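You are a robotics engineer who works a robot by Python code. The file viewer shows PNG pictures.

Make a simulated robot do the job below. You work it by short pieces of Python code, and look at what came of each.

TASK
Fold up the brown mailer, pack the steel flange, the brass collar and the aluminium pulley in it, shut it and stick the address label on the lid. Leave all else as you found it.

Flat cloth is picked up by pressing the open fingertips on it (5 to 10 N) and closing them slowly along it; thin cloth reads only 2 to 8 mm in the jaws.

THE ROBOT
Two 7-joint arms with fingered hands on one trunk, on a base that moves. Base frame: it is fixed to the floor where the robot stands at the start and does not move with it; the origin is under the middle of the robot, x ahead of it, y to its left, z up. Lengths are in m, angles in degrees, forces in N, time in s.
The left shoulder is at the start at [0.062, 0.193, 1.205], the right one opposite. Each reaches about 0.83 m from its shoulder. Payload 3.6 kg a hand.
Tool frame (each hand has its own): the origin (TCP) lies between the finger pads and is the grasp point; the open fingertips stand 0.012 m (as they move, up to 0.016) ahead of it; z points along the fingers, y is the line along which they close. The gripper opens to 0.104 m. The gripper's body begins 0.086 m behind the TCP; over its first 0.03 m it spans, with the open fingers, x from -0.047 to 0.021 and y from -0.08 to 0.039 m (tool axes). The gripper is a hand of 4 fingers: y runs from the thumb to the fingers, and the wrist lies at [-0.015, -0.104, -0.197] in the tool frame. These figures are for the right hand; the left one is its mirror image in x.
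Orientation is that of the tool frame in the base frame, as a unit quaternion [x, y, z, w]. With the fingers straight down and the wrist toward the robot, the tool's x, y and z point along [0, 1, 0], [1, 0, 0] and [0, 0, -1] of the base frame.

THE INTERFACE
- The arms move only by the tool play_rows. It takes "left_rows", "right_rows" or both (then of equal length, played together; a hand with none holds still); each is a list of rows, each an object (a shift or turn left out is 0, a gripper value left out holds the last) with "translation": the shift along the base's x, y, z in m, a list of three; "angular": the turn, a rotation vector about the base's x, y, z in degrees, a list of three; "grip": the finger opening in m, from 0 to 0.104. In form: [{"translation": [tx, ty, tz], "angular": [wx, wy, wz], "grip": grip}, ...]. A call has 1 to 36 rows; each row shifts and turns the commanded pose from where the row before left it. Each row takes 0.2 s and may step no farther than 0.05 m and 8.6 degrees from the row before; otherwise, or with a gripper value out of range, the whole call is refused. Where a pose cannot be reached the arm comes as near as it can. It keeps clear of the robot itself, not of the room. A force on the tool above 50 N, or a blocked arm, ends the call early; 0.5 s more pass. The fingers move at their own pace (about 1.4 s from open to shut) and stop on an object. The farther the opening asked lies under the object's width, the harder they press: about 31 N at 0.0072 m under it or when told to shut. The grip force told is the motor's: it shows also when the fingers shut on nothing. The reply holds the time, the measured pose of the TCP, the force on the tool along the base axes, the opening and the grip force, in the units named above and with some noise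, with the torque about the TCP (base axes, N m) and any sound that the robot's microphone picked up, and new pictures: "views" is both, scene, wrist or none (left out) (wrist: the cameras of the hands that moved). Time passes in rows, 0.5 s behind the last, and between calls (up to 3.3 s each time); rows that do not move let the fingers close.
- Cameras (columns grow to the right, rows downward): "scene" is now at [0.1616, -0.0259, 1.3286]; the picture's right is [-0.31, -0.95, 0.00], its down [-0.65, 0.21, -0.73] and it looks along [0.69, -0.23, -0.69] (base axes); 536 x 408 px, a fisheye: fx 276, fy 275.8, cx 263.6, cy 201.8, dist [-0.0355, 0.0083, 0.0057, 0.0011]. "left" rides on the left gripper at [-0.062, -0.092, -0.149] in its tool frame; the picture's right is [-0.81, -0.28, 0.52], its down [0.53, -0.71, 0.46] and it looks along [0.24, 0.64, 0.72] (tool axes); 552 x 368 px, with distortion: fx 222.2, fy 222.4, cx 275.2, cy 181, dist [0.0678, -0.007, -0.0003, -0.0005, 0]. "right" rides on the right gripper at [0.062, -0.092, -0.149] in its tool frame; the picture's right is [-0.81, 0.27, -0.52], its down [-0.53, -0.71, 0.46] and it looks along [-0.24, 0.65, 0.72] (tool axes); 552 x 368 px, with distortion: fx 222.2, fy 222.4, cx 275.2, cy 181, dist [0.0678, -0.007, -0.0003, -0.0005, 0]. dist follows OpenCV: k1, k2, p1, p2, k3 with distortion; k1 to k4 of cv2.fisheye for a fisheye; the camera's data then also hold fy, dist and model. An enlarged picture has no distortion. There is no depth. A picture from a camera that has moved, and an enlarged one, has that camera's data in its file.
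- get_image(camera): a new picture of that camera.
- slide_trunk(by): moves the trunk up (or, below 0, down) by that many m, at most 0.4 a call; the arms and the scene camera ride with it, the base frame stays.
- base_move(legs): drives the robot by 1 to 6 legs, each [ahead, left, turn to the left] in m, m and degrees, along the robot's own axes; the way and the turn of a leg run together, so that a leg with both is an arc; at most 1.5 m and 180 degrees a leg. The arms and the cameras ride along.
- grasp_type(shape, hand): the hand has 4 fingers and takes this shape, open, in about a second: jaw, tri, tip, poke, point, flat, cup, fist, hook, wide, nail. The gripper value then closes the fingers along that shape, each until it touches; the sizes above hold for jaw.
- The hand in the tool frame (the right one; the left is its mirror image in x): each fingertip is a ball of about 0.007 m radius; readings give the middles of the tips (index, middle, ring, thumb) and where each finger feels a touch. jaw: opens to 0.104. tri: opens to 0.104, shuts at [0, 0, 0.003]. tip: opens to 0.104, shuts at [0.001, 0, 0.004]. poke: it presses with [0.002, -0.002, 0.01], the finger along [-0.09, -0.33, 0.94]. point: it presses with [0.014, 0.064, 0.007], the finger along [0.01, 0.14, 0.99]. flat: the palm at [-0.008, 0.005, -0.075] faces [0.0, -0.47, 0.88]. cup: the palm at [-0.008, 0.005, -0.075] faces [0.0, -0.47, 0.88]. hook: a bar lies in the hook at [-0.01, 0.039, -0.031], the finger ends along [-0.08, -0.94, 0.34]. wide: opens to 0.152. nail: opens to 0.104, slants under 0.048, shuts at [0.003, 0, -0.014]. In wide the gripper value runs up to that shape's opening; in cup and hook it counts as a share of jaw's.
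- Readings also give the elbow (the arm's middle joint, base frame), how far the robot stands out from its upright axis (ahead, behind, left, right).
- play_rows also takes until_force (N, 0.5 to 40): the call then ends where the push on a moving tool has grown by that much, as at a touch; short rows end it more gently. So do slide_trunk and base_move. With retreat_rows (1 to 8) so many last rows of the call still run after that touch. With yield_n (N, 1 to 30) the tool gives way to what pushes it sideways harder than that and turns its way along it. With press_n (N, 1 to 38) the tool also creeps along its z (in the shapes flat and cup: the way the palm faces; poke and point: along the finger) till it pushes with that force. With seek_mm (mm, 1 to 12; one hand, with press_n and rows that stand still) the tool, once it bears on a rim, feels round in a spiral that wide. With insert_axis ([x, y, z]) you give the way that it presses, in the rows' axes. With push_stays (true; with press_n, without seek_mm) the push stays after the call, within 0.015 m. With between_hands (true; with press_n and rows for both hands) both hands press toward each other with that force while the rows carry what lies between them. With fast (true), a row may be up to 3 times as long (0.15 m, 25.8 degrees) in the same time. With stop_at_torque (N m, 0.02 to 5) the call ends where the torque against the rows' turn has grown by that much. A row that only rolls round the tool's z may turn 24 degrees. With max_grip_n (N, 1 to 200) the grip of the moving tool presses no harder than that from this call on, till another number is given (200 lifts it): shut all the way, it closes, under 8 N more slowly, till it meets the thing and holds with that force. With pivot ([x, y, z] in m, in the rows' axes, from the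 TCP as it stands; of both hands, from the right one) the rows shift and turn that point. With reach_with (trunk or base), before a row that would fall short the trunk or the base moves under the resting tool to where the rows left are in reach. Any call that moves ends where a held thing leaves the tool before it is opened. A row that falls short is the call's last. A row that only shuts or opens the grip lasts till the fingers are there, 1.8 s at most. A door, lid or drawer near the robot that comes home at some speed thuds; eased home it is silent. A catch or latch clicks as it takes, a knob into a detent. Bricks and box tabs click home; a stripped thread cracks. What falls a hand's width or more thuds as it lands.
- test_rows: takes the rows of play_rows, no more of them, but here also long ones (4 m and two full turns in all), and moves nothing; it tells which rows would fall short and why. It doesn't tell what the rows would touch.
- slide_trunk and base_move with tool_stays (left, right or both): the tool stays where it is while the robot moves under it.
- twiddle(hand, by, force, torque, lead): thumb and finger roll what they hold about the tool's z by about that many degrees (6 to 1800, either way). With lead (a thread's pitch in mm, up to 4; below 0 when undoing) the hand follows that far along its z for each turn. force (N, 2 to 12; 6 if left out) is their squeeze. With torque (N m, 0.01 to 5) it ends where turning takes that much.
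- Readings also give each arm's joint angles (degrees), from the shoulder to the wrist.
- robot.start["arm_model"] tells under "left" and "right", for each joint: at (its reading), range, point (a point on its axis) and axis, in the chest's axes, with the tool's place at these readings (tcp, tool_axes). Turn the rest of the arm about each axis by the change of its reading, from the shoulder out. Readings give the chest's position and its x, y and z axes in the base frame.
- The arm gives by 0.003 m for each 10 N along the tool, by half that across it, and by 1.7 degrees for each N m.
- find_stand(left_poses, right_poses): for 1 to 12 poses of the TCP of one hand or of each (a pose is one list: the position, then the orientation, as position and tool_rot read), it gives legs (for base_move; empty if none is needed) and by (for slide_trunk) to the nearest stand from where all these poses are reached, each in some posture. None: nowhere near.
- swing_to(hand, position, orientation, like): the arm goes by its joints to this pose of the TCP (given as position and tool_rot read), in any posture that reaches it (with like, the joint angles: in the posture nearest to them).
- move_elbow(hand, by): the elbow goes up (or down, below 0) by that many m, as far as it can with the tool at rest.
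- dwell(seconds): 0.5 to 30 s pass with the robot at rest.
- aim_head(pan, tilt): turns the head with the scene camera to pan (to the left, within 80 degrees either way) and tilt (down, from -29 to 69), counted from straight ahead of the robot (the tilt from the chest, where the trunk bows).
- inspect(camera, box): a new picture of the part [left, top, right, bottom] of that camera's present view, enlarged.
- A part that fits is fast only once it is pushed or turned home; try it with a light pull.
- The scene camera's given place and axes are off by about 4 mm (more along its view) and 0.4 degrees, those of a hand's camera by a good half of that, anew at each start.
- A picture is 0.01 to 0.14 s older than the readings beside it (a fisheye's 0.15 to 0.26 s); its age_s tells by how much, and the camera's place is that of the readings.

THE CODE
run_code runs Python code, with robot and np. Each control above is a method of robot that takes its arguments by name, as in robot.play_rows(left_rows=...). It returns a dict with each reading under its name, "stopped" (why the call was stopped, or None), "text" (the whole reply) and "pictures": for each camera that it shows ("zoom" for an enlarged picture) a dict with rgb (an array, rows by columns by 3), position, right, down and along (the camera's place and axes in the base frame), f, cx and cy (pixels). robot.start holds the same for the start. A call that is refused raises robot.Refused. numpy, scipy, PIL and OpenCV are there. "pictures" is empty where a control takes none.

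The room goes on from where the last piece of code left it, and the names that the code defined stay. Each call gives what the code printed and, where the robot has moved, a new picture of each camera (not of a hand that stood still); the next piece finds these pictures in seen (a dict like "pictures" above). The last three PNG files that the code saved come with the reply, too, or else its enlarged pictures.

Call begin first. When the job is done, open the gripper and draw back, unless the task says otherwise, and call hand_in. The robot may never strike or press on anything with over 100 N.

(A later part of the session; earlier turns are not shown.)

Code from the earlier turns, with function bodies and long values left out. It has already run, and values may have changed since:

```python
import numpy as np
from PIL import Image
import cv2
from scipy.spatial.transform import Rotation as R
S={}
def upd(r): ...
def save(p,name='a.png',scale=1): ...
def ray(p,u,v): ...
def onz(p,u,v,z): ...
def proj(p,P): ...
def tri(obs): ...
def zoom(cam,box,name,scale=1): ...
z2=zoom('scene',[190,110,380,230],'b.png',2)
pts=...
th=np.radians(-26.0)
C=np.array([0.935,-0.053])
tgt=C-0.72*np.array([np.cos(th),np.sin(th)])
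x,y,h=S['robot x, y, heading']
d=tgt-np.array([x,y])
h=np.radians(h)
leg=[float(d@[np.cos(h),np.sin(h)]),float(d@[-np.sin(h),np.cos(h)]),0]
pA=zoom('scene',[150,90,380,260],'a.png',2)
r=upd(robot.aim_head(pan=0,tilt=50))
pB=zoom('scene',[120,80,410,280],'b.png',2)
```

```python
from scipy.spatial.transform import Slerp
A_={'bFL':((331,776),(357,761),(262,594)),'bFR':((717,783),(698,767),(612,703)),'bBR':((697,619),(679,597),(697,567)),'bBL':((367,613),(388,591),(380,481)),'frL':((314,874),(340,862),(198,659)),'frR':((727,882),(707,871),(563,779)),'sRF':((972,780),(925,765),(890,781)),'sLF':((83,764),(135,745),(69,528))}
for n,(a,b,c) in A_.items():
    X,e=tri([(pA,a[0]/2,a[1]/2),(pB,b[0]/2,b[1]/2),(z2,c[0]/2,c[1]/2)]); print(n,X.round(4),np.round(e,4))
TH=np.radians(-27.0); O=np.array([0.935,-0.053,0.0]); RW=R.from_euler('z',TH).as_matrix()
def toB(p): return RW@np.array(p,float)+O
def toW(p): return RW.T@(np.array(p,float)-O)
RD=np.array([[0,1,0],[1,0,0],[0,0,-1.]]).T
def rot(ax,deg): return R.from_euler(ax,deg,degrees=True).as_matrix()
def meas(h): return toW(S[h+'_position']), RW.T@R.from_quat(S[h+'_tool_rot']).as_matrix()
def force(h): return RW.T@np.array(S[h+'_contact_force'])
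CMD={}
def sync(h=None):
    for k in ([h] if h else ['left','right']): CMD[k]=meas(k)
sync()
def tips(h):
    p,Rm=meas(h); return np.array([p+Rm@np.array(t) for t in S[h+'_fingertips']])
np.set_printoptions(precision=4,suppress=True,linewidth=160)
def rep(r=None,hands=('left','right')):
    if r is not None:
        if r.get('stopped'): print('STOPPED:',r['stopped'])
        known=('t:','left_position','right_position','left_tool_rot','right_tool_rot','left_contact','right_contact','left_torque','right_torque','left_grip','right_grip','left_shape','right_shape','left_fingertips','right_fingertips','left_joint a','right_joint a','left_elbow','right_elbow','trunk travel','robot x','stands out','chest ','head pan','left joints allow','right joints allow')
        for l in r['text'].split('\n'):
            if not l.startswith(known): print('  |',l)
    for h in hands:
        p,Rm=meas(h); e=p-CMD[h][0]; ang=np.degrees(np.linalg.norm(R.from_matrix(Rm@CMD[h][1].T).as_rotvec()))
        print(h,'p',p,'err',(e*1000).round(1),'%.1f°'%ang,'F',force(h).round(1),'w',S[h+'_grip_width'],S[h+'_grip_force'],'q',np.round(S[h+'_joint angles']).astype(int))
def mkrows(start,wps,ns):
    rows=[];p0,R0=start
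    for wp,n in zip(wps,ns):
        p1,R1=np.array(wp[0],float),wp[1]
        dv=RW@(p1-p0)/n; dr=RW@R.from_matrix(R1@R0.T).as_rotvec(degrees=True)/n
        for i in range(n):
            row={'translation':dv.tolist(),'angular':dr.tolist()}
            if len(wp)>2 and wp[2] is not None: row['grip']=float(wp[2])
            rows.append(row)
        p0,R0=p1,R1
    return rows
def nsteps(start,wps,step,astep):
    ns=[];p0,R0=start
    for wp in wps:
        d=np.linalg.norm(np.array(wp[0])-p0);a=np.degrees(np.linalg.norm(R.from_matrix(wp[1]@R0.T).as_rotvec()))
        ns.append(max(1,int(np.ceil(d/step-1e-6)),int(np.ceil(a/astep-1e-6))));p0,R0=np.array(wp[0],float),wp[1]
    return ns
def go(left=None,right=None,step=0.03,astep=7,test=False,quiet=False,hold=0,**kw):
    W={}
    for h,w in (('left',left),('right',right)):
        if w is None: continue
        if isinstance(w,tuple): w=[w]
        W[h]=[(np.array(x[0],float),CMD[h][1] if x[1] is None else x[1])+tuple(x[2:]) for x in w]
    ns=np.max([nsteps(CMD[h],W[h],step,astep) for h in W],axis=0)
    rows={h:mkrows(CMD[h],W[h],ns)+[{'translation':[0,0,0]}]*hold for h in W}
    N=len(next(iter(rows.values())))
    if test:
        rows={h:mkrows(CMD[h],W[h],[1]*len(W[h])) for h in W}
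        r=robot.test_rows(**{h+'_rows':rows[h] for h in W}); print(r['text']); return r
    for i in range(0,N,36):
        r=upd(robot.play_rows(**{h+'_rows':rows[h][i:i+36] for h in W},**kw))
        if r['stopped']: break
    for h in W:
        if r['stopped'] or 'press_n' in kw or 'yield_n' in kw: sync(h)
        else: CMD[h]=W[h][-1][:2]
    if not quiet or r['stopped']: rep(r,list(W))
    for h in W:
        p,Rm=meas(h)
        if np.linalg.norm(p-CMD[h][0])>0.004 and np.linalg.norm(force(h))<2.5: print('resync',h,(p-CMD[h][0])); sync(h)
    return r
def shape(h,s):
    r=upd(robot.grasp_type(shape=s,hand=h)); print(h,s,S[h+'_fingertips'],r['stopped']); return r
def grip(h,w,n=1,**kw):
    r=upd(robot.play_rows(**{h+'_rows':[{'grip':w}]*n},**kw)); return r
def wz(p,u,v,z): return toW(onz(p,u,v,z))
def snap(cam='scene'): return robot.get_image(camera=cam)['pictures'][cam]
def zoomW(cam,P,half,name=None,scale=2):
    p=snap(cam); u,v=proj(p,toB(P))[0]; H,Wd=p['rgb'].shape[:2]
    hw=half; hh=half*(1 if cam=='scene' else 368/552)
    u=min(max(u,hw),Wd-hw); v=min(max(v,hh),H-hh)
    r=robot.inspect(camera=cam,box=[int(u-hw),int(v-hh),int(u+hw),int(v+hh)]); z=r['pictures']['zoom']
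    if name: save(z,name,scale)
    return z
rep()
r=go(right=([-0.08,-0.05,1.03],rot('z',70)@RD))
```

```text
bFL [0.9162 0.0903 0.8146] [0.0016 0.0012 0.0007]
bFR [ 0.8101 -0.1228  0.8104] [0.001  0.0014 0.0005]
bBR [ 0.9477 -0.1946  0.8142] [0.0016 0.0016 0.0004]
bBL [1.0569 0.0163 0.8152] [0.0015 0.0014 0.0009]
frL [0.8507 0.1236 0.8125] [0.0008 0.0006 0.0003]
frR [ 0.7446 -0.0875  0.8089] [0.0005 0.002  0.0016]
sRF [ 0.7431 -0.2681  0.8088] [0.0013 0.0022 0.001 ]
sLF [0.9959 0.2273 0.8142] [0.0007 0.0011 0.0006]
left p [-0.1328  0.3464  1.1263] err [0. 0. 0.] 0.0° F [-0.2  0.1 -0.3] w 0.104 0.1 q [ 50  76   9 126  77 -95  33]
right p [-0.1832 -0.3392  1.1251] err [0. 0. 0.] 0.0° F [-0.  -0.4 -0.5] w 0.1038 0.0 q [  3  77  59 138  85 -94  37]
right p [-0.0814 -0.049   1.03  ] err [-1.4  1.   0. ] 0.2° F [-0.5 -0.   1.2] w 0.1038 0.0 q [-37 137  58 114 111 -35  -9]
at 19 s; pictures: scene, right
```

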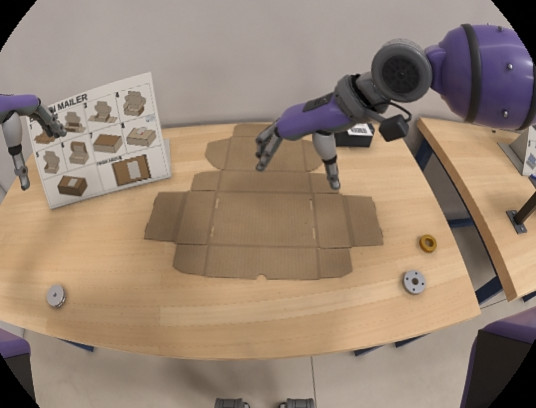

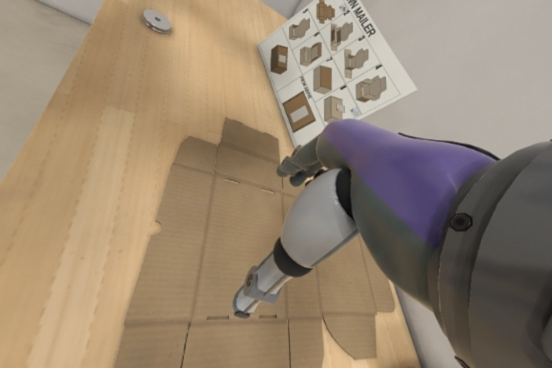

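```python
ims=[];HS={}
def handpic(tag):
    p=robot.inspect(camera='scene',box=[245,60,405,220])['pictures']['zoom']
    im=p['rgb'].copy(); P,Rm=meas('right')
    for a,c in zip(range(3),[(255,0,0),(0,255,0),(0,0,255)]):
        q=proj(p,[toB(P),toB(P+0.02*Rm[:,a])]).astype(int); cv2.line(im,tuple(q[0]),tuple(q[1]),c,1)
    cv2.putText(im,tag,(5,20),0,0.7,(0,0,0),2); ims.append(im); HS[tag]=S['right_fingertips']; print(tag,S['right_fingertips'],S['right_grip_width'])
handpic('jaw')
grip('right',0.0); handpic('jaw0')
for s in ['nail']:
    shape('right',s); handpic(s)
    grip('right',0.04); handpic(s+'40')
    grip('right',0.015); handpic(s+'15')
    grip('right',0.0); handpic(s+'0')
for s in ['poke','point','flat','hook','wide','fist']:
    shape('right',s); handpic(s)
for k,n in enumerate(['a.png','b.png','c.png']):
    a=ims[4*k:4*k+4]
    Image.fromarray(np.vstack([np.hstack(a[:2]),np.hstack(a[2:])])).save(n)
```

```text
jaw [[0.0063, 0.0576, 0.0023], [-0.0113, 0.0593, 0.0034], [-0.0276, 0.059, -0.0004], [0.0006, -0.0596, 0.0021]] 0.1038
jaw0 [[0.0068, 0.0048, 0.0035], [-0.0114, 0.0022, 0.0046], [-0.0272, 0.0034, 0.0006], [0.0, -0.0055, 0.0024]] 0.0
right nail [[0.0012, 0.0539, 0.0039], [-0.0078, -0.0065, -0.044], [-0.0252, -0.009, -0.0525], [-0.0001, -0.0533, 0.0029]] None
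nail [[0.0012, 0.0539, 0.0039], [-0.0078, -0.0065, -0.044], [-0.0252, -0.009, -0.0525], [-0.0001, -0.0533, 0.0029]] 0.096
nail40 [[0.0011, 0.0272, -0.0137], [-0.0098, -0.0044, -0.0472], [-0.0249, -0.0074, -0.0568], [0.001, -0.0259, -0.0153]] 0.0412
nail15 [[0.0034, 0.0148, -0.0143], [-0.0098, -0.0044, -0.0472], [-0.0248, -0.0074, -0.0548], [0.003, -0.0164, -0.015]] 0.0156
nail0 [[0.0048, 0.005, -0.0133], [-0.0098, -0.0044, -0.0472], [-0.0248, -0.0074, -0.0548], [0.0022, -0.0067, -0.0142]] 0.0
right poke [[0.0023, 0.0049, 0.0036], [-0.0092, -0.0037, -0.042], [-0.0254, -0.0072, -0.0489], [0.0133, 0.0018, -0.0389]] None
poke [[0.0023, 0.0049, 0.0036], [-0.0092, -0.0037, -0.042], [-0.0254, -0.0072, -0.0489], [0.0133, 0.0018, -0.0389]] 0.0
right point [[0.0147, 0.0684, -0.0028], [-0.0101, -0.0079, -0.0549], [-0.0254, -0.0093, -0.059], [0.0182, 0.034, -0.0288]] None
point [[0.0147, 0.0684, -0.0028], [-0.0101, -0.0079, -0.0549], [-0.0254, -0.0093, -0.059], [0.0182, 0.034, -0.0288]] 0.0
right flat [[0.012, 0.0954, -0.0232], [-0.011, 0.0995, -0.0114], [-0.0326, 0.0896, -0.0153], [0.0415, 0.056, -0.0475]] None
flat [[0.012, 0.0954, -0.0232], [-0.011, 0.0995, -0.0114], [-0.0326, 0.0896, -0.0153], [0.0415, 0.056, -0.0475]] 0.0
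right hook [[0.0084, 0.0349, -0.0149], [-0.0107, 0.0393, -0.0093], [-0.0293, 0.0377, -0.0127], [0.0493, 0.05, -0.0439]] None
hook [[0.0084, 0.0349, -0.0149], [-0.0107, 0.0393, -0.0093], [-0.0293, 0.0377, -0.0127], [0.0493, 0.05, -0.0439]] 0.04
right wide [[0.0061, 0.0804, -0.0143], [-0.011, 0.0772, -0.0111], [-0.0277, 0.0785, -0.0136], [0.0081, -0.076, -0.0094]] None
wide [[0.0061, 0.0804, -0.0143], [-0.011, 0.0772, -0.0111], [-0.0277, 0.0785, -0.0136], [0.0081, -0.076, -0.0094]] 0.1274
right fist [[0.0048, -0.0057, -0.0562], [-0.0097, -0.0071, -0.0551], [-0.0249, -0.0103, -0.0579], [0.0213, 0.0205, -0.0191]] None
fist [[0.0048, -0.0057, -0.0562], [-0.0097, -0.0071, -0.0551], [-0.0249, -0.0103, -0.0579], [0.0213, 0.0205, -0.0191]] 0.0003
at 38 s; pictures: scene, right, a.png, b.png, c.png
```

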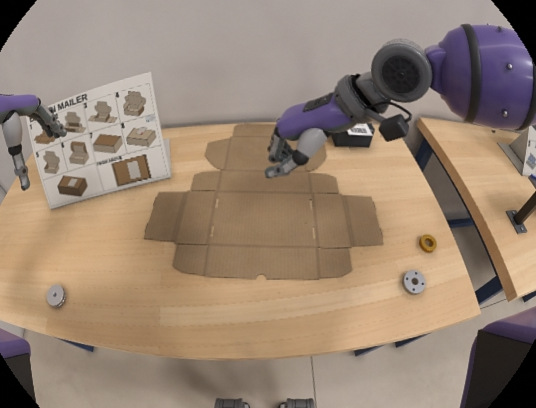

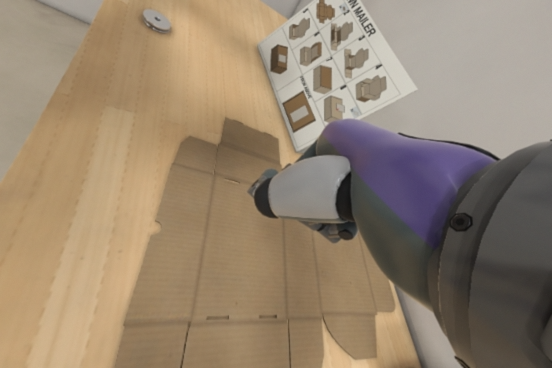

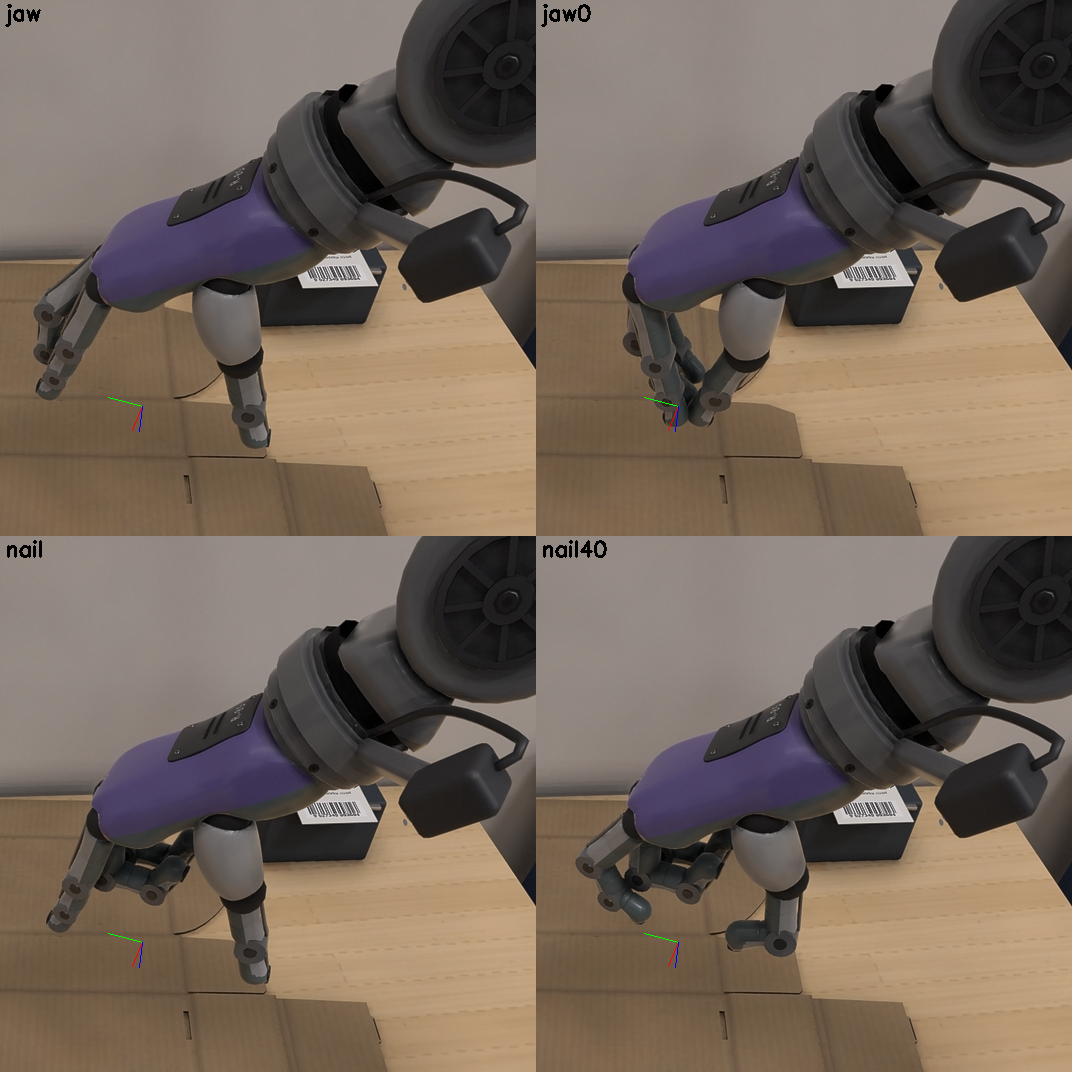

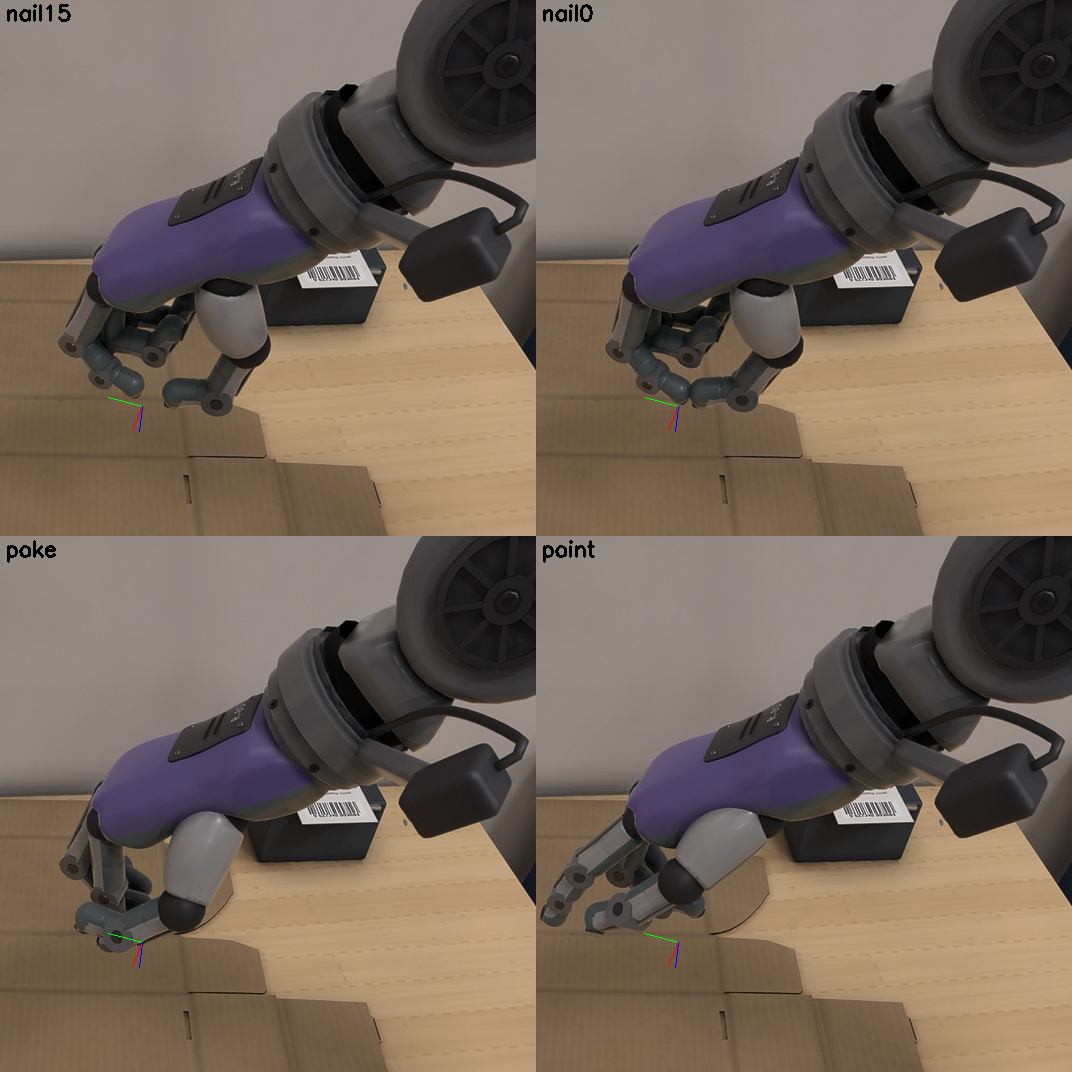

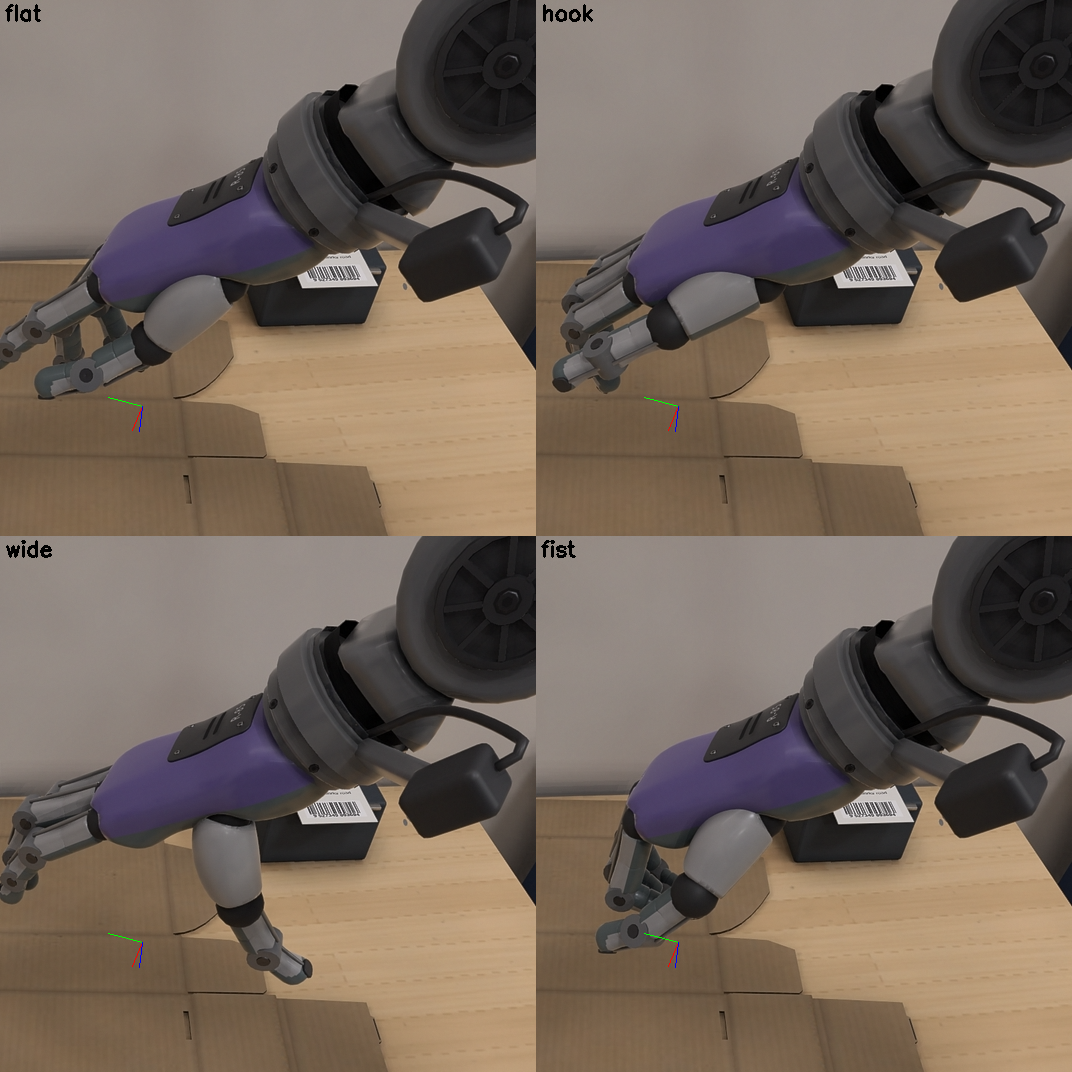

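```python
shape('right','poke')
Rr=rot('z',40)@RD
go(right=([-0.20,-0.06,0.86],Rr))
go(right=([-0.20,-0.06,0.835],Rr),quiet=True)
r=go(right=([-0.20,-0.06,0.805],Rr),step=0.002,until_force=2.5)
r=upd(robot.dwell(seconds=0.6)); rep(r,['right']); print(tips('right'))
go(right=[([-0.20,-0.06,0.85],Rr),([0,-0.05,0.85],Rr),([0,-0.05,0.835],Rr)],quiet=True)
r=go(right=([0,-0.05,0.805],Rr),step=0.002,until_force=2.5)
r=upd(robot.dwell(seconds=0.6)); rep(r,['right']); print(tips('right'))
go(right=([0,-0.05,0.87],Rr),quiet=True)
```

```text
right poke [[0.0021, 0.0038, 0.0037], [-0.0088, -0.0033, -0.0423], [-0.0248, -0.0075, -0.0511], [0.0131, 0.0007, -0.0367]] None
right p [-0.2016 -0.061   0.8613] err [-1.6 -1.   1.3] 0.2° F [ 0.3  0.4 -0.6] w 0.0003 0.0 q [-64 137  50 141  16 -56  86]
STOPPED: stopped in row 14 (right hand): the force on the tool changed by as much as was asked; the commanded pose now lies on the row's line, as far along as the tool got
  | right_touch: [[0.0053, 0.0036, 0.0116], -, -, -]
  | stopped in row 14 (right hand): the force on the tool changed by as much as was asked; the commanded pose now lies on the row's line, as far along as the tool got
right p [-0.2006 -0.0599  0.8106] err [0. 0. 0.] 0.0° F [0.  0.1 1.4] w 0.0003 0.1 q [-66 144  41 134   6 -54  97]
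  | left_mean force: [0.31, -0.23, 0.26]
  | right_mean force: [-0.5, -0.4, 1.56]
  | right_touch: [[0.0053, 0.0041, 0.0114], -, -, -]
right p [-0.2008 -0.0599  0.8106] err [-0.2 -0.   0. ] 0.0° F [-0.2  0.6  0.5] w 0.0003 0.0 q [-66 144  41 134   6 -54  97]
[[-0.2022 -0.0583  0.8075]
 [-0.1976 -0.0698  0.8571]
 [-0.1904 -0.0832  0.8657]
 [-0.2081 -0.0575  0.8504]]
resync right [-0.0015 -0.0002  0.005 ]
  | right hand out of reach, approached as far as the arm can: row 3 (row 3: joint 1, 2 at its end (1 is at the shoulder); short by 0.003 m and 0.0 degrees)
right p [-0.0013 -0.0513  0.8375] err [-1.3 -1.3 32.5] 0.1° F [ 0.1 -0.5 -0.6] w 0.0003 0.0 q [-66 147  60  97  52 -30  51]
resync right [-0.0013 -0.0013  0.0325]
  | left_mean force: [-0.19, 0.24, 0.03]
  | right_mean force: [0.22, 0.14, 0.28]
right p [-0.0013 -0.0513  0.8375] err [0. 0. 0.] 0.0° F [-0.5  0.2  0. ] w 0.0003 0.0 q [-66 147  60  97  52 -30  51]
[[-0.0027 -0.0496  0.835 ]
 [ 0.0019 -0.0611  0.884 ]
 [ 0.0094 -0.0753  0.8939]
 [-0.0082 -0.0497  0.8782]]
at 51 s; pictures: scene, right
```

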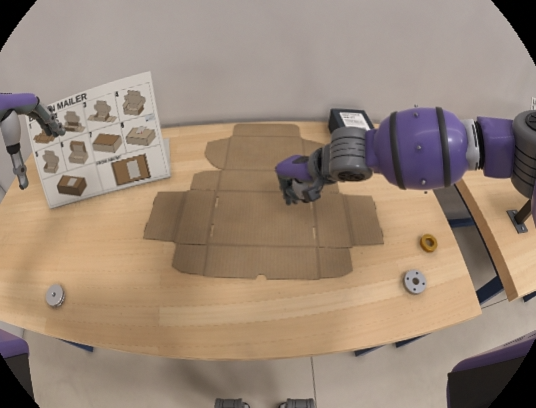

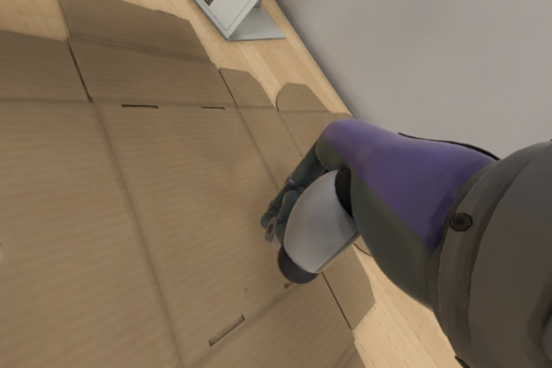

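```python
from scipy.optimize import least_squares
AM=robot.start['arm_model']
def chest():
    ax=np.array(S['chest axes']); return np.array(S['chest position']),ax.T
def fk(h,q,ch=None,full=False):
    m=AM[h]; Rm=np.eye(3);t=np.zeros(3);pts=[]
    for i in range(7):
        a=np.array(m['axis'][i]);a=a/np.linalg.norm(a);c=np.array(m['point'][i])
        pts.append(Rm@c+t)
        Ri=R.from_rotvec(a*np.radians(q[i]-m['at'][i])).as_matrix()
        t=Rm@(c-Ri@c)+t;Rm=Rm@Ri
    p=Rm@np.array(m['tcp'])+t; Rt=Rm@np.array(m['tool_axes']).T
    cp,cR=ch or chest()
    P=toW(cp+cR@p);RR=RW.T@cR@Rt
    if full: return P,RR,np.array([toW(cp+cR@x) for x in pts])
    return P,RR
for h in ['left','right']:
    P,RR,pts=fk(h,S[h+'_joint angles'],full=True); print(P,meas(h)[0],np.abs(RR-meas(h)[1]).max()); print(pts,toW(S[h+'_elbow']))
QN=np.array([45,30,0,100,0,-50,30.])
def ik(h,p,Rm,q0=None,w=0.0015,ch=None,qn=None):
    lo,hi=np.array(AM[h]['range']).T; lo=lo+3;hi=hi-3
    q0=np.clip(QN if q0 is None else np.array(q0,float),lo+0.1,hi-0.1); qn=q0 if qn is None else qn
    ch=ch or chest()
    def f(q):
        P,RR=fk(h,q,ch); return np.r_[(P-p)*10,R.from_matrix(RR@Rm.T).as_rotvec()*2,w*np.radians(q-qn)*10]
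    s=least_squares(f,q0,bounds=(lo,hi),x_scale=50,max_nfev=60)
    P,RR=fk(h,s.x,ch); return s.x,np.linalg.norm(P-p),np.degrees(np.linalg.norm(R.from_matrix(RR@Rm.T).as_rotvec()))
for yaw in [-60,-30,0,30,60,90,120]:
    q,e,a=ik('right',np.array([0,-0.05,0.82]),rot('z',yaw)@RD); print(yaw,q.round(),round(e,4),round(a,1),fk('right',q,full=True)[2][3])
print(toW(S['chest position']), toW([*S['robot x, y, heading'][:2],0]))
```

```text
[-0.1342  0.347   1.1268] [-0.1335  0.3466  1.1256] 0.0028654988112070704
[[-0.4816  0.1165  1.2044]
 [-0.483   0.1845  1.2044]
 [-0.4756  0.2756  1.1843]
 [-0.4338  0.4898  1.1536]
 [-0.3605  0.4644  1.2112]
 [-0.2391  0.3597  1.3239]
 [-0.206   0.3604  1.2799]] [-0.4313  0.4886  1.1531]
[-0.0027 -0.0507  0.8698] [-0.0014 -0.0511  0.869 ] 0.0009208077958761057
[[-0.4764 -0.1326  1.2044]
 [-0.475  -0.2006  1.2044]
 [-0.3966 -0.2515  1.2093]
 [-0.1991 -0.3491  1.2069]
 [-0.1406 -0.2868  1.1615]
 [-0.073  -0.1292  1.0671]
 [-0.0477 -0.108   1.0232]] [-0.1958 -0.3505  1.2085]
-60 [  52.  -17.  -22.   77.  -42. -103.   76.] 0.0 0.0 [-0.3167 -0.0963  0.9549]
-30 [ 46.  -9. -24.  91. -30. -91.  50.] 0.0 0.0 [-0.3427 -0.1366  0.9276]
0 [ 46.   3. -27.  98.  -5. -83.  28.] 0.0 0.0 [-0.3409 -0.2016  0.9211]
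30 [ 50.  15. -30.  97.  23. -74.   4.] 0.0 0.0 [-0.3199 -0.2621  0.9391]
60 [ 56.  15. -27.  87.  47. -76. -32.] 0.0 0.0 [-0.296  -0.2668  0.9558]
90 [ 63.   8. -20.  69.  54. -91. -68.] 0.0 0.0 [-0.2614 -0.2306  0.977 ]
120 [  75.   -0.  -15.   46.   48. -104. -102.] 0.0 0.0 [-0.2191 -0.1876  1.024 ]
[-0.4972 -0.0084  1.2128] [-0.5379 -0.0116  0.    ]
at 51 s; pictures: none, as the robot has not moved
```

```python
def swing(h,p,Rm,like=None):
    p=np.array(p,float)
    if like is None: like=ik(h,p,Rm)[0]
    r=upd(robot.swing_to(hand=h,position=toB(p).tolist(),orientation=R.from_matrix(RW@Rm).as_quat().tolist(),like=[float(x) for x in like]))
    CMD[h]=(p,Rm); rep(r,[h]); 
    if np.linalg.norm(meas(h)[0]-p)>0.004: sync(h)
    return r
go(right=([-0.03,-0.08,0.98],Rr),quiet=True)
Rr=rot('z',25)@RD
swing('right',[-0.03,-0.08,0.98],Rr)
go(right=([0,-0.05,0.83],Rr))
r=go(right=([0,-0.05,0.805],Rr),step=0.002,until_force=2.5)
r=upd(robot.dwell(seconds=0.6)); rep(r,['right']); print(tips('right'))
go(right=[([0,-0.05,0.87],Rr),([-0.12,-0.32,0.98],Rr)])
def rect(p,z,x0,x1,y0,y1,res=0.0007,name=None,grid=0.05):
    xs=np.arange(x1,x0,-res);ys=np.arange(y1,y0,-res)
    X,Y=np.meshgrid(xs,ys,indexing='ij');P=np.stack([X,Y,np.full_like(X,z)],-1).reshape(-1,3)@RW.T+O
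    uv=proj(p,P).reshape(len(xs),len(ys),2).astype(np.float32)
    im=cv2.remap(p['rgb'],uv[...,0],uv[...,1],cv2.INTER_CUBIC)
    if grid:
        for x in np.arange(np.ceil(x0/grid)*grid,x1,grid):
            i=int(round((x1-x)/res)); cv2.putText(im,'%.2f'%x,(2,i),0,0.4,(0,0,160),1)
            for y in np.arange(np.ceil(y0/grid)*grid,y1,grid):
                j=int(round((y1-y)/res)); cv2.drawMarker(im,(j,i),(0,0,255),cv2.MARKER_CROSS,7,1)
        for y in np.arange(np.ceil(y0/grid)*grid,y1,grid):
            j=int(round((y1-y)/res)); cv2.putText(im,'%.2f'%y,(j-15,12),0,0.4,(0,0,160),1)
    if name: Image.fromarray(im).save(name)
    return im
p=zoom('scene',[125,70,405,330],'b.png')
im=rect(p,0.803,-0.2,0.42,-0.35,0.35,res=0.0005,name='a.png')
```

```text
right p [-0.0303 -0.0792  0.981 ] err [-0.3  0.8  1. ] 0.3° F [ 0.9  1.  -1. ] w 0.0003 0.0 q [ 65  24 -31 117  36 -98  23]
right p [ 0.0002 -0.0506  0.8302] err [ 0.2 -0.6  0.2] 0.3° F [ 0.5  0.5 -0.3] w 0.0003 0.1 q [ 55  20 -38  99  24 -74  18]
STOPPED: stopped in row 11 (right hand): the force on the tool changed by as much as was asked; the commanded pose now lies on the row's line, as far along as the tool got
  | stopped in row 11 (right hand): the force on the tool changed by as much as was asked; the commanded pose now lies on the row's line, as far along as the tool got
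right p [ 0.0002 -0.0503  0.8126] err [0. 0. 0.] 0.0° F [-0.   0.9  0.1] w 0.0003 0.1 q [ 54  20 -39  97  23 -71  17]
  | left_mean force: [-0.08, -0.31, -0.27]
  | right_mean force: [-0.11, 0.14, 0.59]
  | right_touch: [[0.0048, 0.0034, 0.0113], -, -, -]
right p [ 0.0005 -0.0501  0.813 ] err [0.3 0.1 0.4] 0.0° F [0.  0.8 1.2] w 0.0003 0.0 q [ 54  20 -39  97  23 -71  17]
[[ 0.0001 -0.0488  0.8097]
 [ 0.001  -0.0606  0.8595]
 [ 0.0047 -0.0762  0.8694]
 [-0.0058 -0.0463  0.8538]]
right p [-0.1215 -0.3199  0.9804] err [-1.5  0.1  0.4] 0.3° F [ 0.5 -0.4  0.3] w 0.0003 0.0 q [ 20  60  18 128  70 -80   3]
at 64 s; pictures: scene, right, b.png, a.png
```

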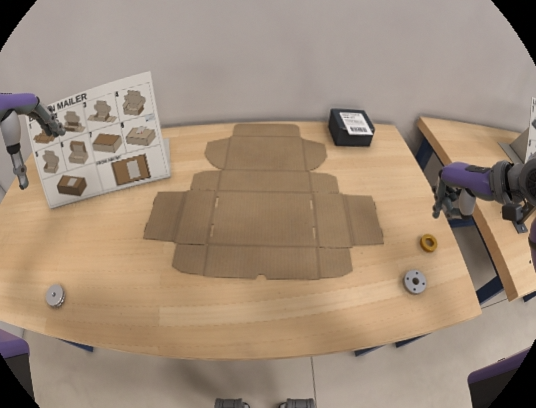

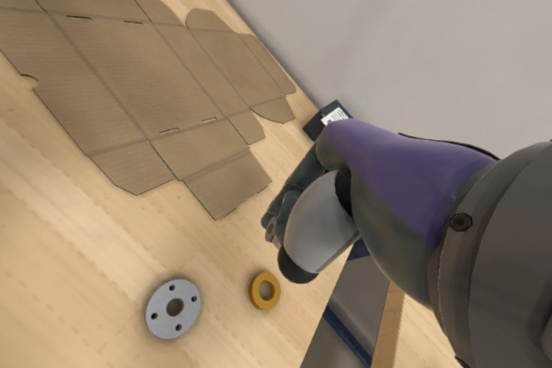

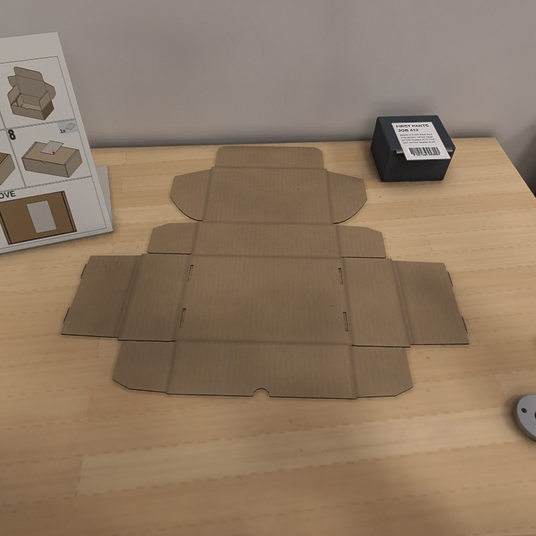

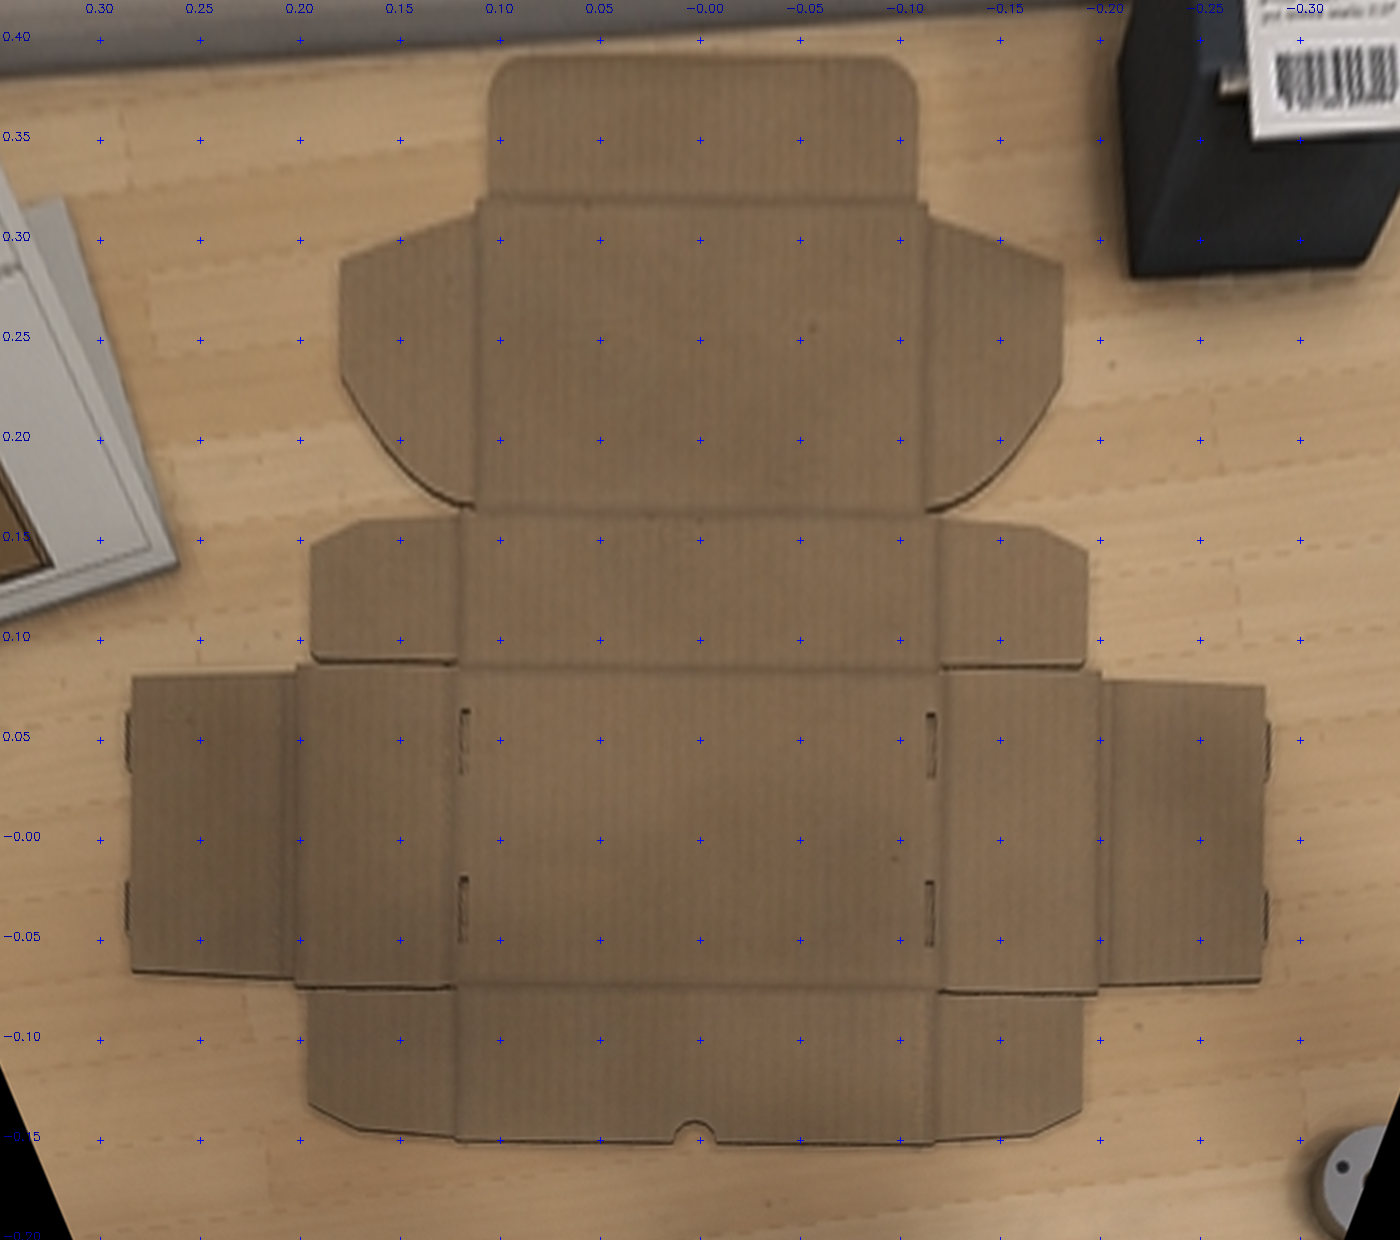

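```python
ZT=0.7995
grip('left',0.05)
RL=rot('z',-65)@RD
q,e,a=ik('left',np.array([0.025,0.06,0.83]),RL); print(q,e,a)
swing('left',[0.0,0.08,0.98],RL,like=q)
go(left=([0.025,0.06,0.83],RL))
go(left=([0.025,0.06,0.80],RL),step=0.002,until_force=2.5)
r=go(left=(CMD['left'][0],RL),hold=4,press_n=8,push_stays=True)
shape('right','nail')
def tilt(yaw,t): return rot('z',yaw)@rot('y',-t)@RD
Rr=tilt(15,50); print(Rr)
TH_=np.array(S['right_fingertips'][3])
p=np.array([-0.19,-0.07,0.87])-Rr@TH_
q,e,a=ik('right',p,Rr); print(p,q,e,a,fk('right',q,full=True)[2])
```

```text
[ 61.0357  11.3491 -22.366   76.4621  49.2397 -80.4499 -45.1885] 1.5404776687253724e-05 0.009248266262422873
left p [-0.0003  0.0788  0.9811] err [-0.3 -1.2  1.1] 0.6° F [ 0.1 -0.   0. ] w 0.0495 0.0 q [ 72  20 -25  94  61 -96 -27]
left p [0.0242 0.0588 0.8297] err [-0.8 -1.2 -0.3] 0.3° F [ 0.3 -0.8  0.7] w 0.0495 0.0 q [ 64  16 -30  76  55 -76 -42]
STOPPED: stopped in row 10 (left hand): the force on the tool changed by as much as was asked; the commanded pose now lies on the row's line, as far along as the tool got
  | left_touch: [[-0.0103, 0.0342, 0.012], [0.0071, 0.0303, 0.0118], -, -]
  | stopped in row 10 (left hand): the force on the tool changed by as much as was asked; the commanded pose now lies on the row's line, as far along as the tool got
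left p [0.0245 0.0595 0.8157] err [0. 0. 0.] 0.0° F [-0.2 -0.7  1.1] w 0.0496 0.0 q [ 63  15 -30  74  55 -74 -44]
  | left_mean force: [-0.34, 0.26, 7.95]
  | left_still pressing with: 8
  | left_touch: [[-0.0103, 0.0336, 0.0116], [0.0091, 0.0311, 0.0115], -, [-0.0033, -0.0388, 0.0122]]
  | right_mean force: [-0.07, 0.19, 0.21]
left p [0.0248 0.0592 0.8154] err [0. 0. 0.] 0.0° F [ 0.3 -0.8  6.6] w 0.0509 0.1 q [ 63  15 -30  74  55 -74 -44]
right nail [[-0.0009, 0.0556, 0.0029], [-0.0096, -0.0039, -0.0465], [-0.0253, -0.0072, -0.0564], [-0.0003, -0.0563, 0.003]] None
[[-0.2588  0.6209  0.7399]
 [ 0.9659  0.1664  0.1983]
 [ 0.      0.766  -0.6428]]
[-0.1573 -0.0609  0.9151] [-11.2702   6.9975 -19.5787 137.1908 -25.9236 -14.646   19.4342] 1.7814763469385242e-05 0.007653809422680307 [[-0.475  -0.1335  1.2036]
 [-0.4736 -0.2014  1.2036]
 [-0.5282 -0.214   1.1286]
 [-0.6343 -0.2331  0.9364]
 [-0.5451 -0.1975  0.9252]
 [-0.3643 -0.1319  0.9619]
 [-0.3112 -0.1177  0.959 ]]
at 74 s; pictures: scene, right, left
```

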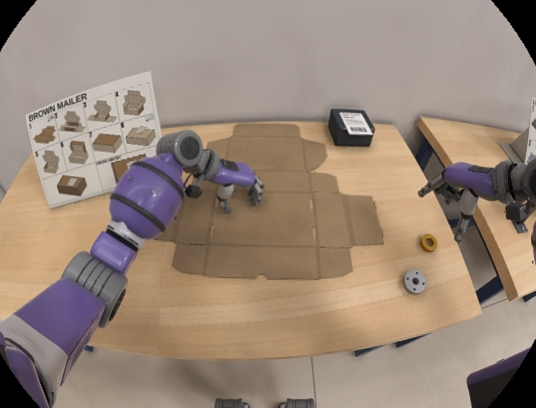

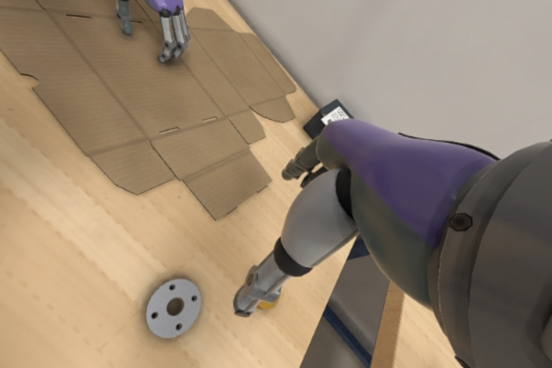

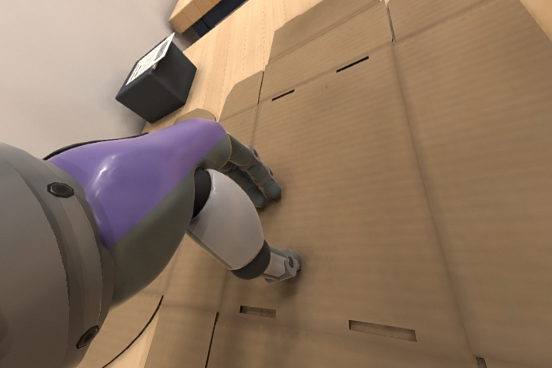

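```python
Rr=tilt(20,50)
p=np.array([-0.185,-0.07,0.87])-Rr@TH_
q,e,a=ik('right',p,Rr,q0=[0,35,0,125,0,-10,20]); print(p,q,e,a,fk('right',q,full=True)[2][3])
go(right=(p+[0,-0.05,0.06],Rr))
go(right=(p,Rr))
print(tips('right'))
z=zoomW('right',tips('right')[3],45,'a.png',1.5)
z=zoomW('scene',tips('right')[3],35,'b.png',1.5)
```

```text
[-0.1533 -0.0581  0.9151] [ -8.3743  12.0304 -18.6721 136.9198 -12.7815 -15.0963  11.9103] 6.552550996574447e-06 0.003259139373881452 [-0.6178 -0.2604  0.9317]
  | left_still pressing with: 8
  | left_touch: [[-0.0105, 0.0328, 0.0116], [0.007, 0.031, 0.012], -, [-0.0044, -0.0366, 0.011]]
  | right hand out of reach, approached as far as the arm can: row 3 (row 3: joint 4 at its end (1 is at the shoulder); short by 0.005 m and 1.0 degrees)
right p [-0.1336 -0.2454  0.9802] err [  19.6 -137.3    5.1] 32.7° F [0.4 0.5 0. ] w 0.1015 0.1 q [ 10  45  20 144  53 -69   7]
resync right [ 0.0196 -0.1373  0.0051]
  | left_still pressing with: 8
  | left_touch: [[-0.0097, 0.0339, 0.0119], -, -, [-0.0032, -0.0354, 0.0122]]
  | right hand out of reach, approached as far as the arm can: row 1 (row 1: joint 4 at its end (1 is at the shoulder); short by 0.027 m and 4.0 degrees)
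right p [-0.1308 -0.2432  0.9782] err [  22.4 -185.1   63.1] 32.0° F [ 0.5 -0.2 -0.5] w 0.1015 0.1 q [ 10  44  20 144  53 -68   7]
resync right [ 0.0224 -0.1851  0.0631]
[[-0.0812 -0.2227  0.9928]
 [-0.1439 -0.2589  1.0212]
 [-0.1434 -0.2757  1.0298]
 [-0.1828 -0.2657  0.9573]]
at 76 s; pictures: scene, right, a.png, b.png
```

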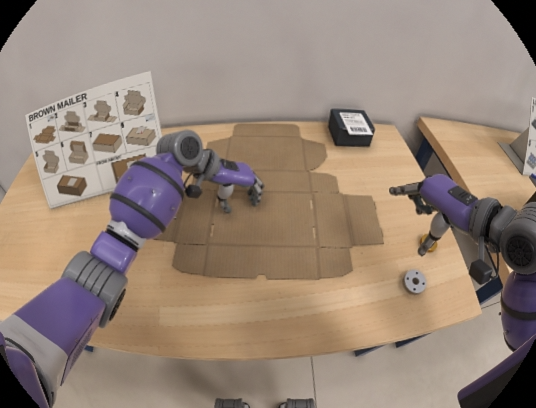

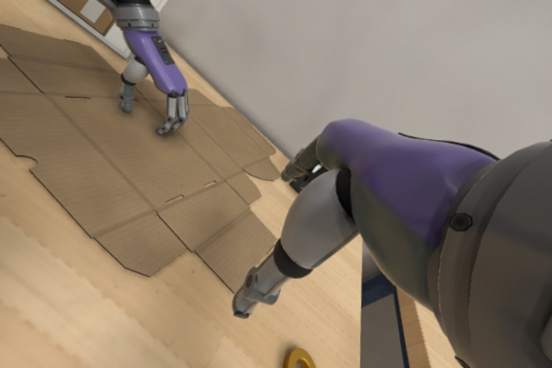

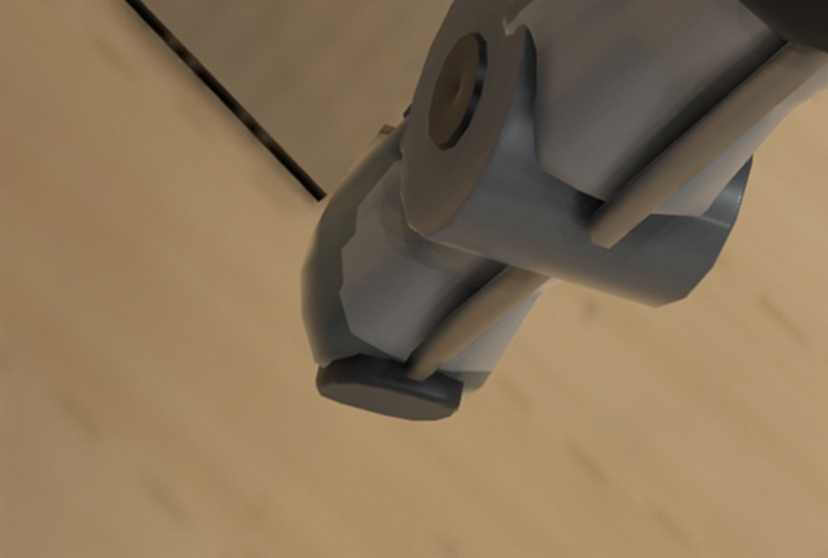

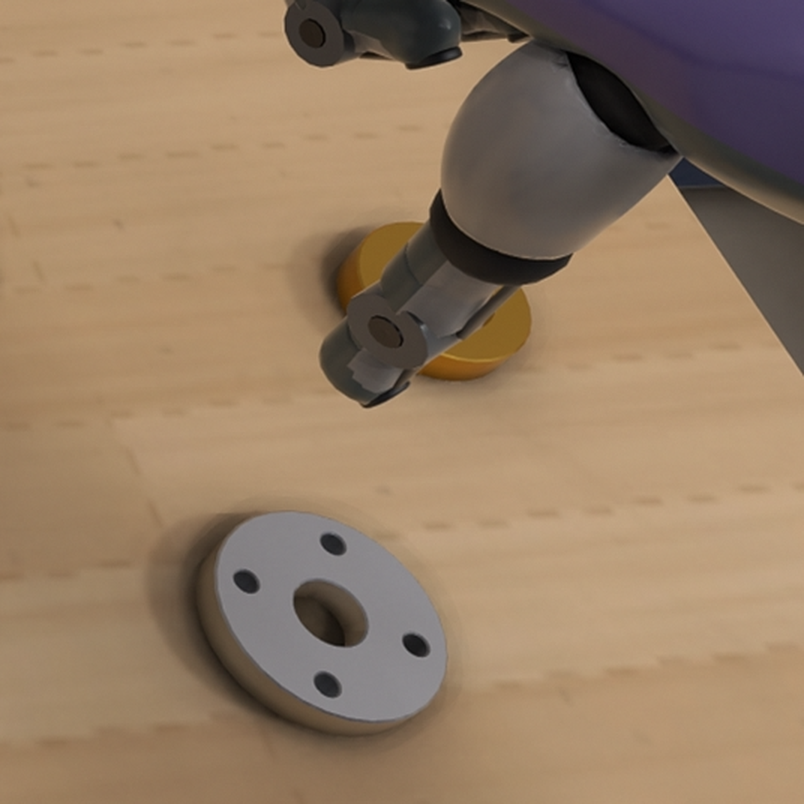

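```python
class Short(Exception): pass
_go=go
def go(*a,**k):
    r=_go(*a,**k)
    if not k.get('test') and ('out of reach' in r['text']): 
        for h in ('left','right'):
            if k.get(h) is not None: sync(h)
        print([l for l in r['text'].split('\n') if 'out of reach' in l]); raise Short()
    if r.get('stopped') and 'until_force' not in k and not k.get('test'): raise Short(r['stopped'])
    return r
go(right=[([-0.11,-0.12,0.93],tilt(20,25)),(p+[0,0,-0.01],Rr)])
print(tips('right'))
z=zoomW('right',tips('right')[3],70,'a.png',1.5)
z=zoomW('scene',tips('right')[3],35,'b.png',1.5)
```

```text
| left_still pressing with: 8
  | left_touch: [[-0.0097, 0.034, 0.012], -, -, [-0.004, -0.0357, 0.0122]]
  | right hand out of reach, approached as far as the arm can: row 1 (row 1: joint 4 at its end (1 is at the shoulder); short by 0.018 m and 1.0 degrees)
right p [-0.1292 -0.2361  0.9759] err [  24.1 -178.    70.8] 32.0° F [ 0.1 -0.  -0.2] w 0.1015 0.1 q [ 11  44  17 144  50 -69   8]
resync right [ 0.0241 -0.178   0.0708]
['right hand out of reach, approached as far as the arm can: row 1 (row 1: joint 4 at its end (1 is at the shoulder); short by 0.018 m and 1.0 degrees)']
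Traceback (most recent call last):
  File "code14", line 12, in <module>
    go(right=[([-0.11,-0.12,0.93],tilt(20,25)),(p+[0,0,-0.01],Rr)])
    ~~^^^^^^^^^^^^^^^^^^^^^^^^^^^^^^^^^^^^^^^^^^^^^^^^^^^^^^^^^^^^^
  File "code14", line 9, in go
    print([l for l in r['text'].split('\n') if 'out of reach' in l]); raise Short()
                                                                      ^^^^^^^^^^^^^
Short
at 77 s; pictures: scene, right
```

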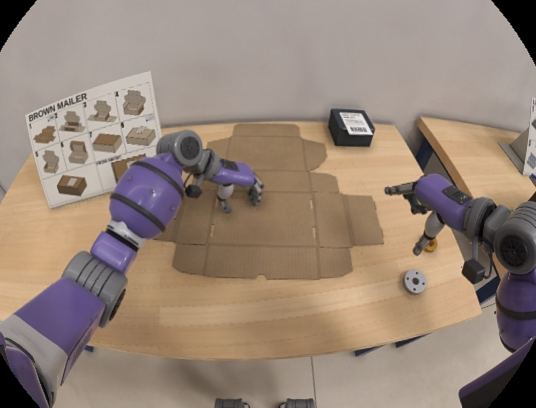

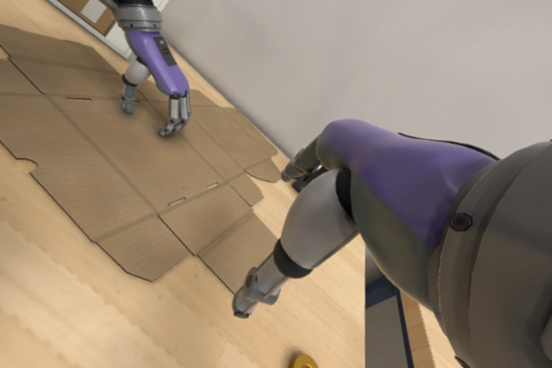

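```python
def wd(h,p,Rm):
    pts=fk(h,S[h+'_joint angles'],full=True)[2]; P,RR=fk(h,S[h+'_joint angles'])
    wl=RR.T@(pts[5]-P)
    return np.linalg.norm(np.array(p)+Rm@wl-pts[1])
print(wd('right',*CMD['right']), wd('right',p,Rr), wd('right',p+[0,0,-0.01],Rr))
go(right=[([-0.08,-0.22,0.93],tilt(20,25)),([-0.09,-0.1,0.91],tilt(20,45)),(p+[0,0,-0.02],Rr)])
print(tips('right'))
z=zoomW('right',tips('right')[3],70,'a.png',1.5)
z=zoomW('scene',tips('right')[3],35,'b.png',1.5)
```

```text
0.2418085464666937 0.2755035187715456 0.2843180686228846
  | left_still pressing with: 8
  | left_touch: [[-0.0098, 0.0337, 0.0126], [0.0069, 0.0313, 0.012], -, [-0.0043, -0.0368, 0.0128]]
right p [-0.154  -0.0575  0.8951] err [-0.7  0.7  0. ] 0.2° F [-0.1 -0.3 -0.4] w 0.1015 0.2 q [-10   8 -16 133   7 -10 -10]
[[-0.1181 -0.0455  0.9359]
 [-0.1866 -0.0796  0.9219]
 [-0.1904 -0.0977  0.9256]
 [-0.1888 -0.0699  0.8474]]
at 80 s; pictures: scene, right, a.png, b.png
```

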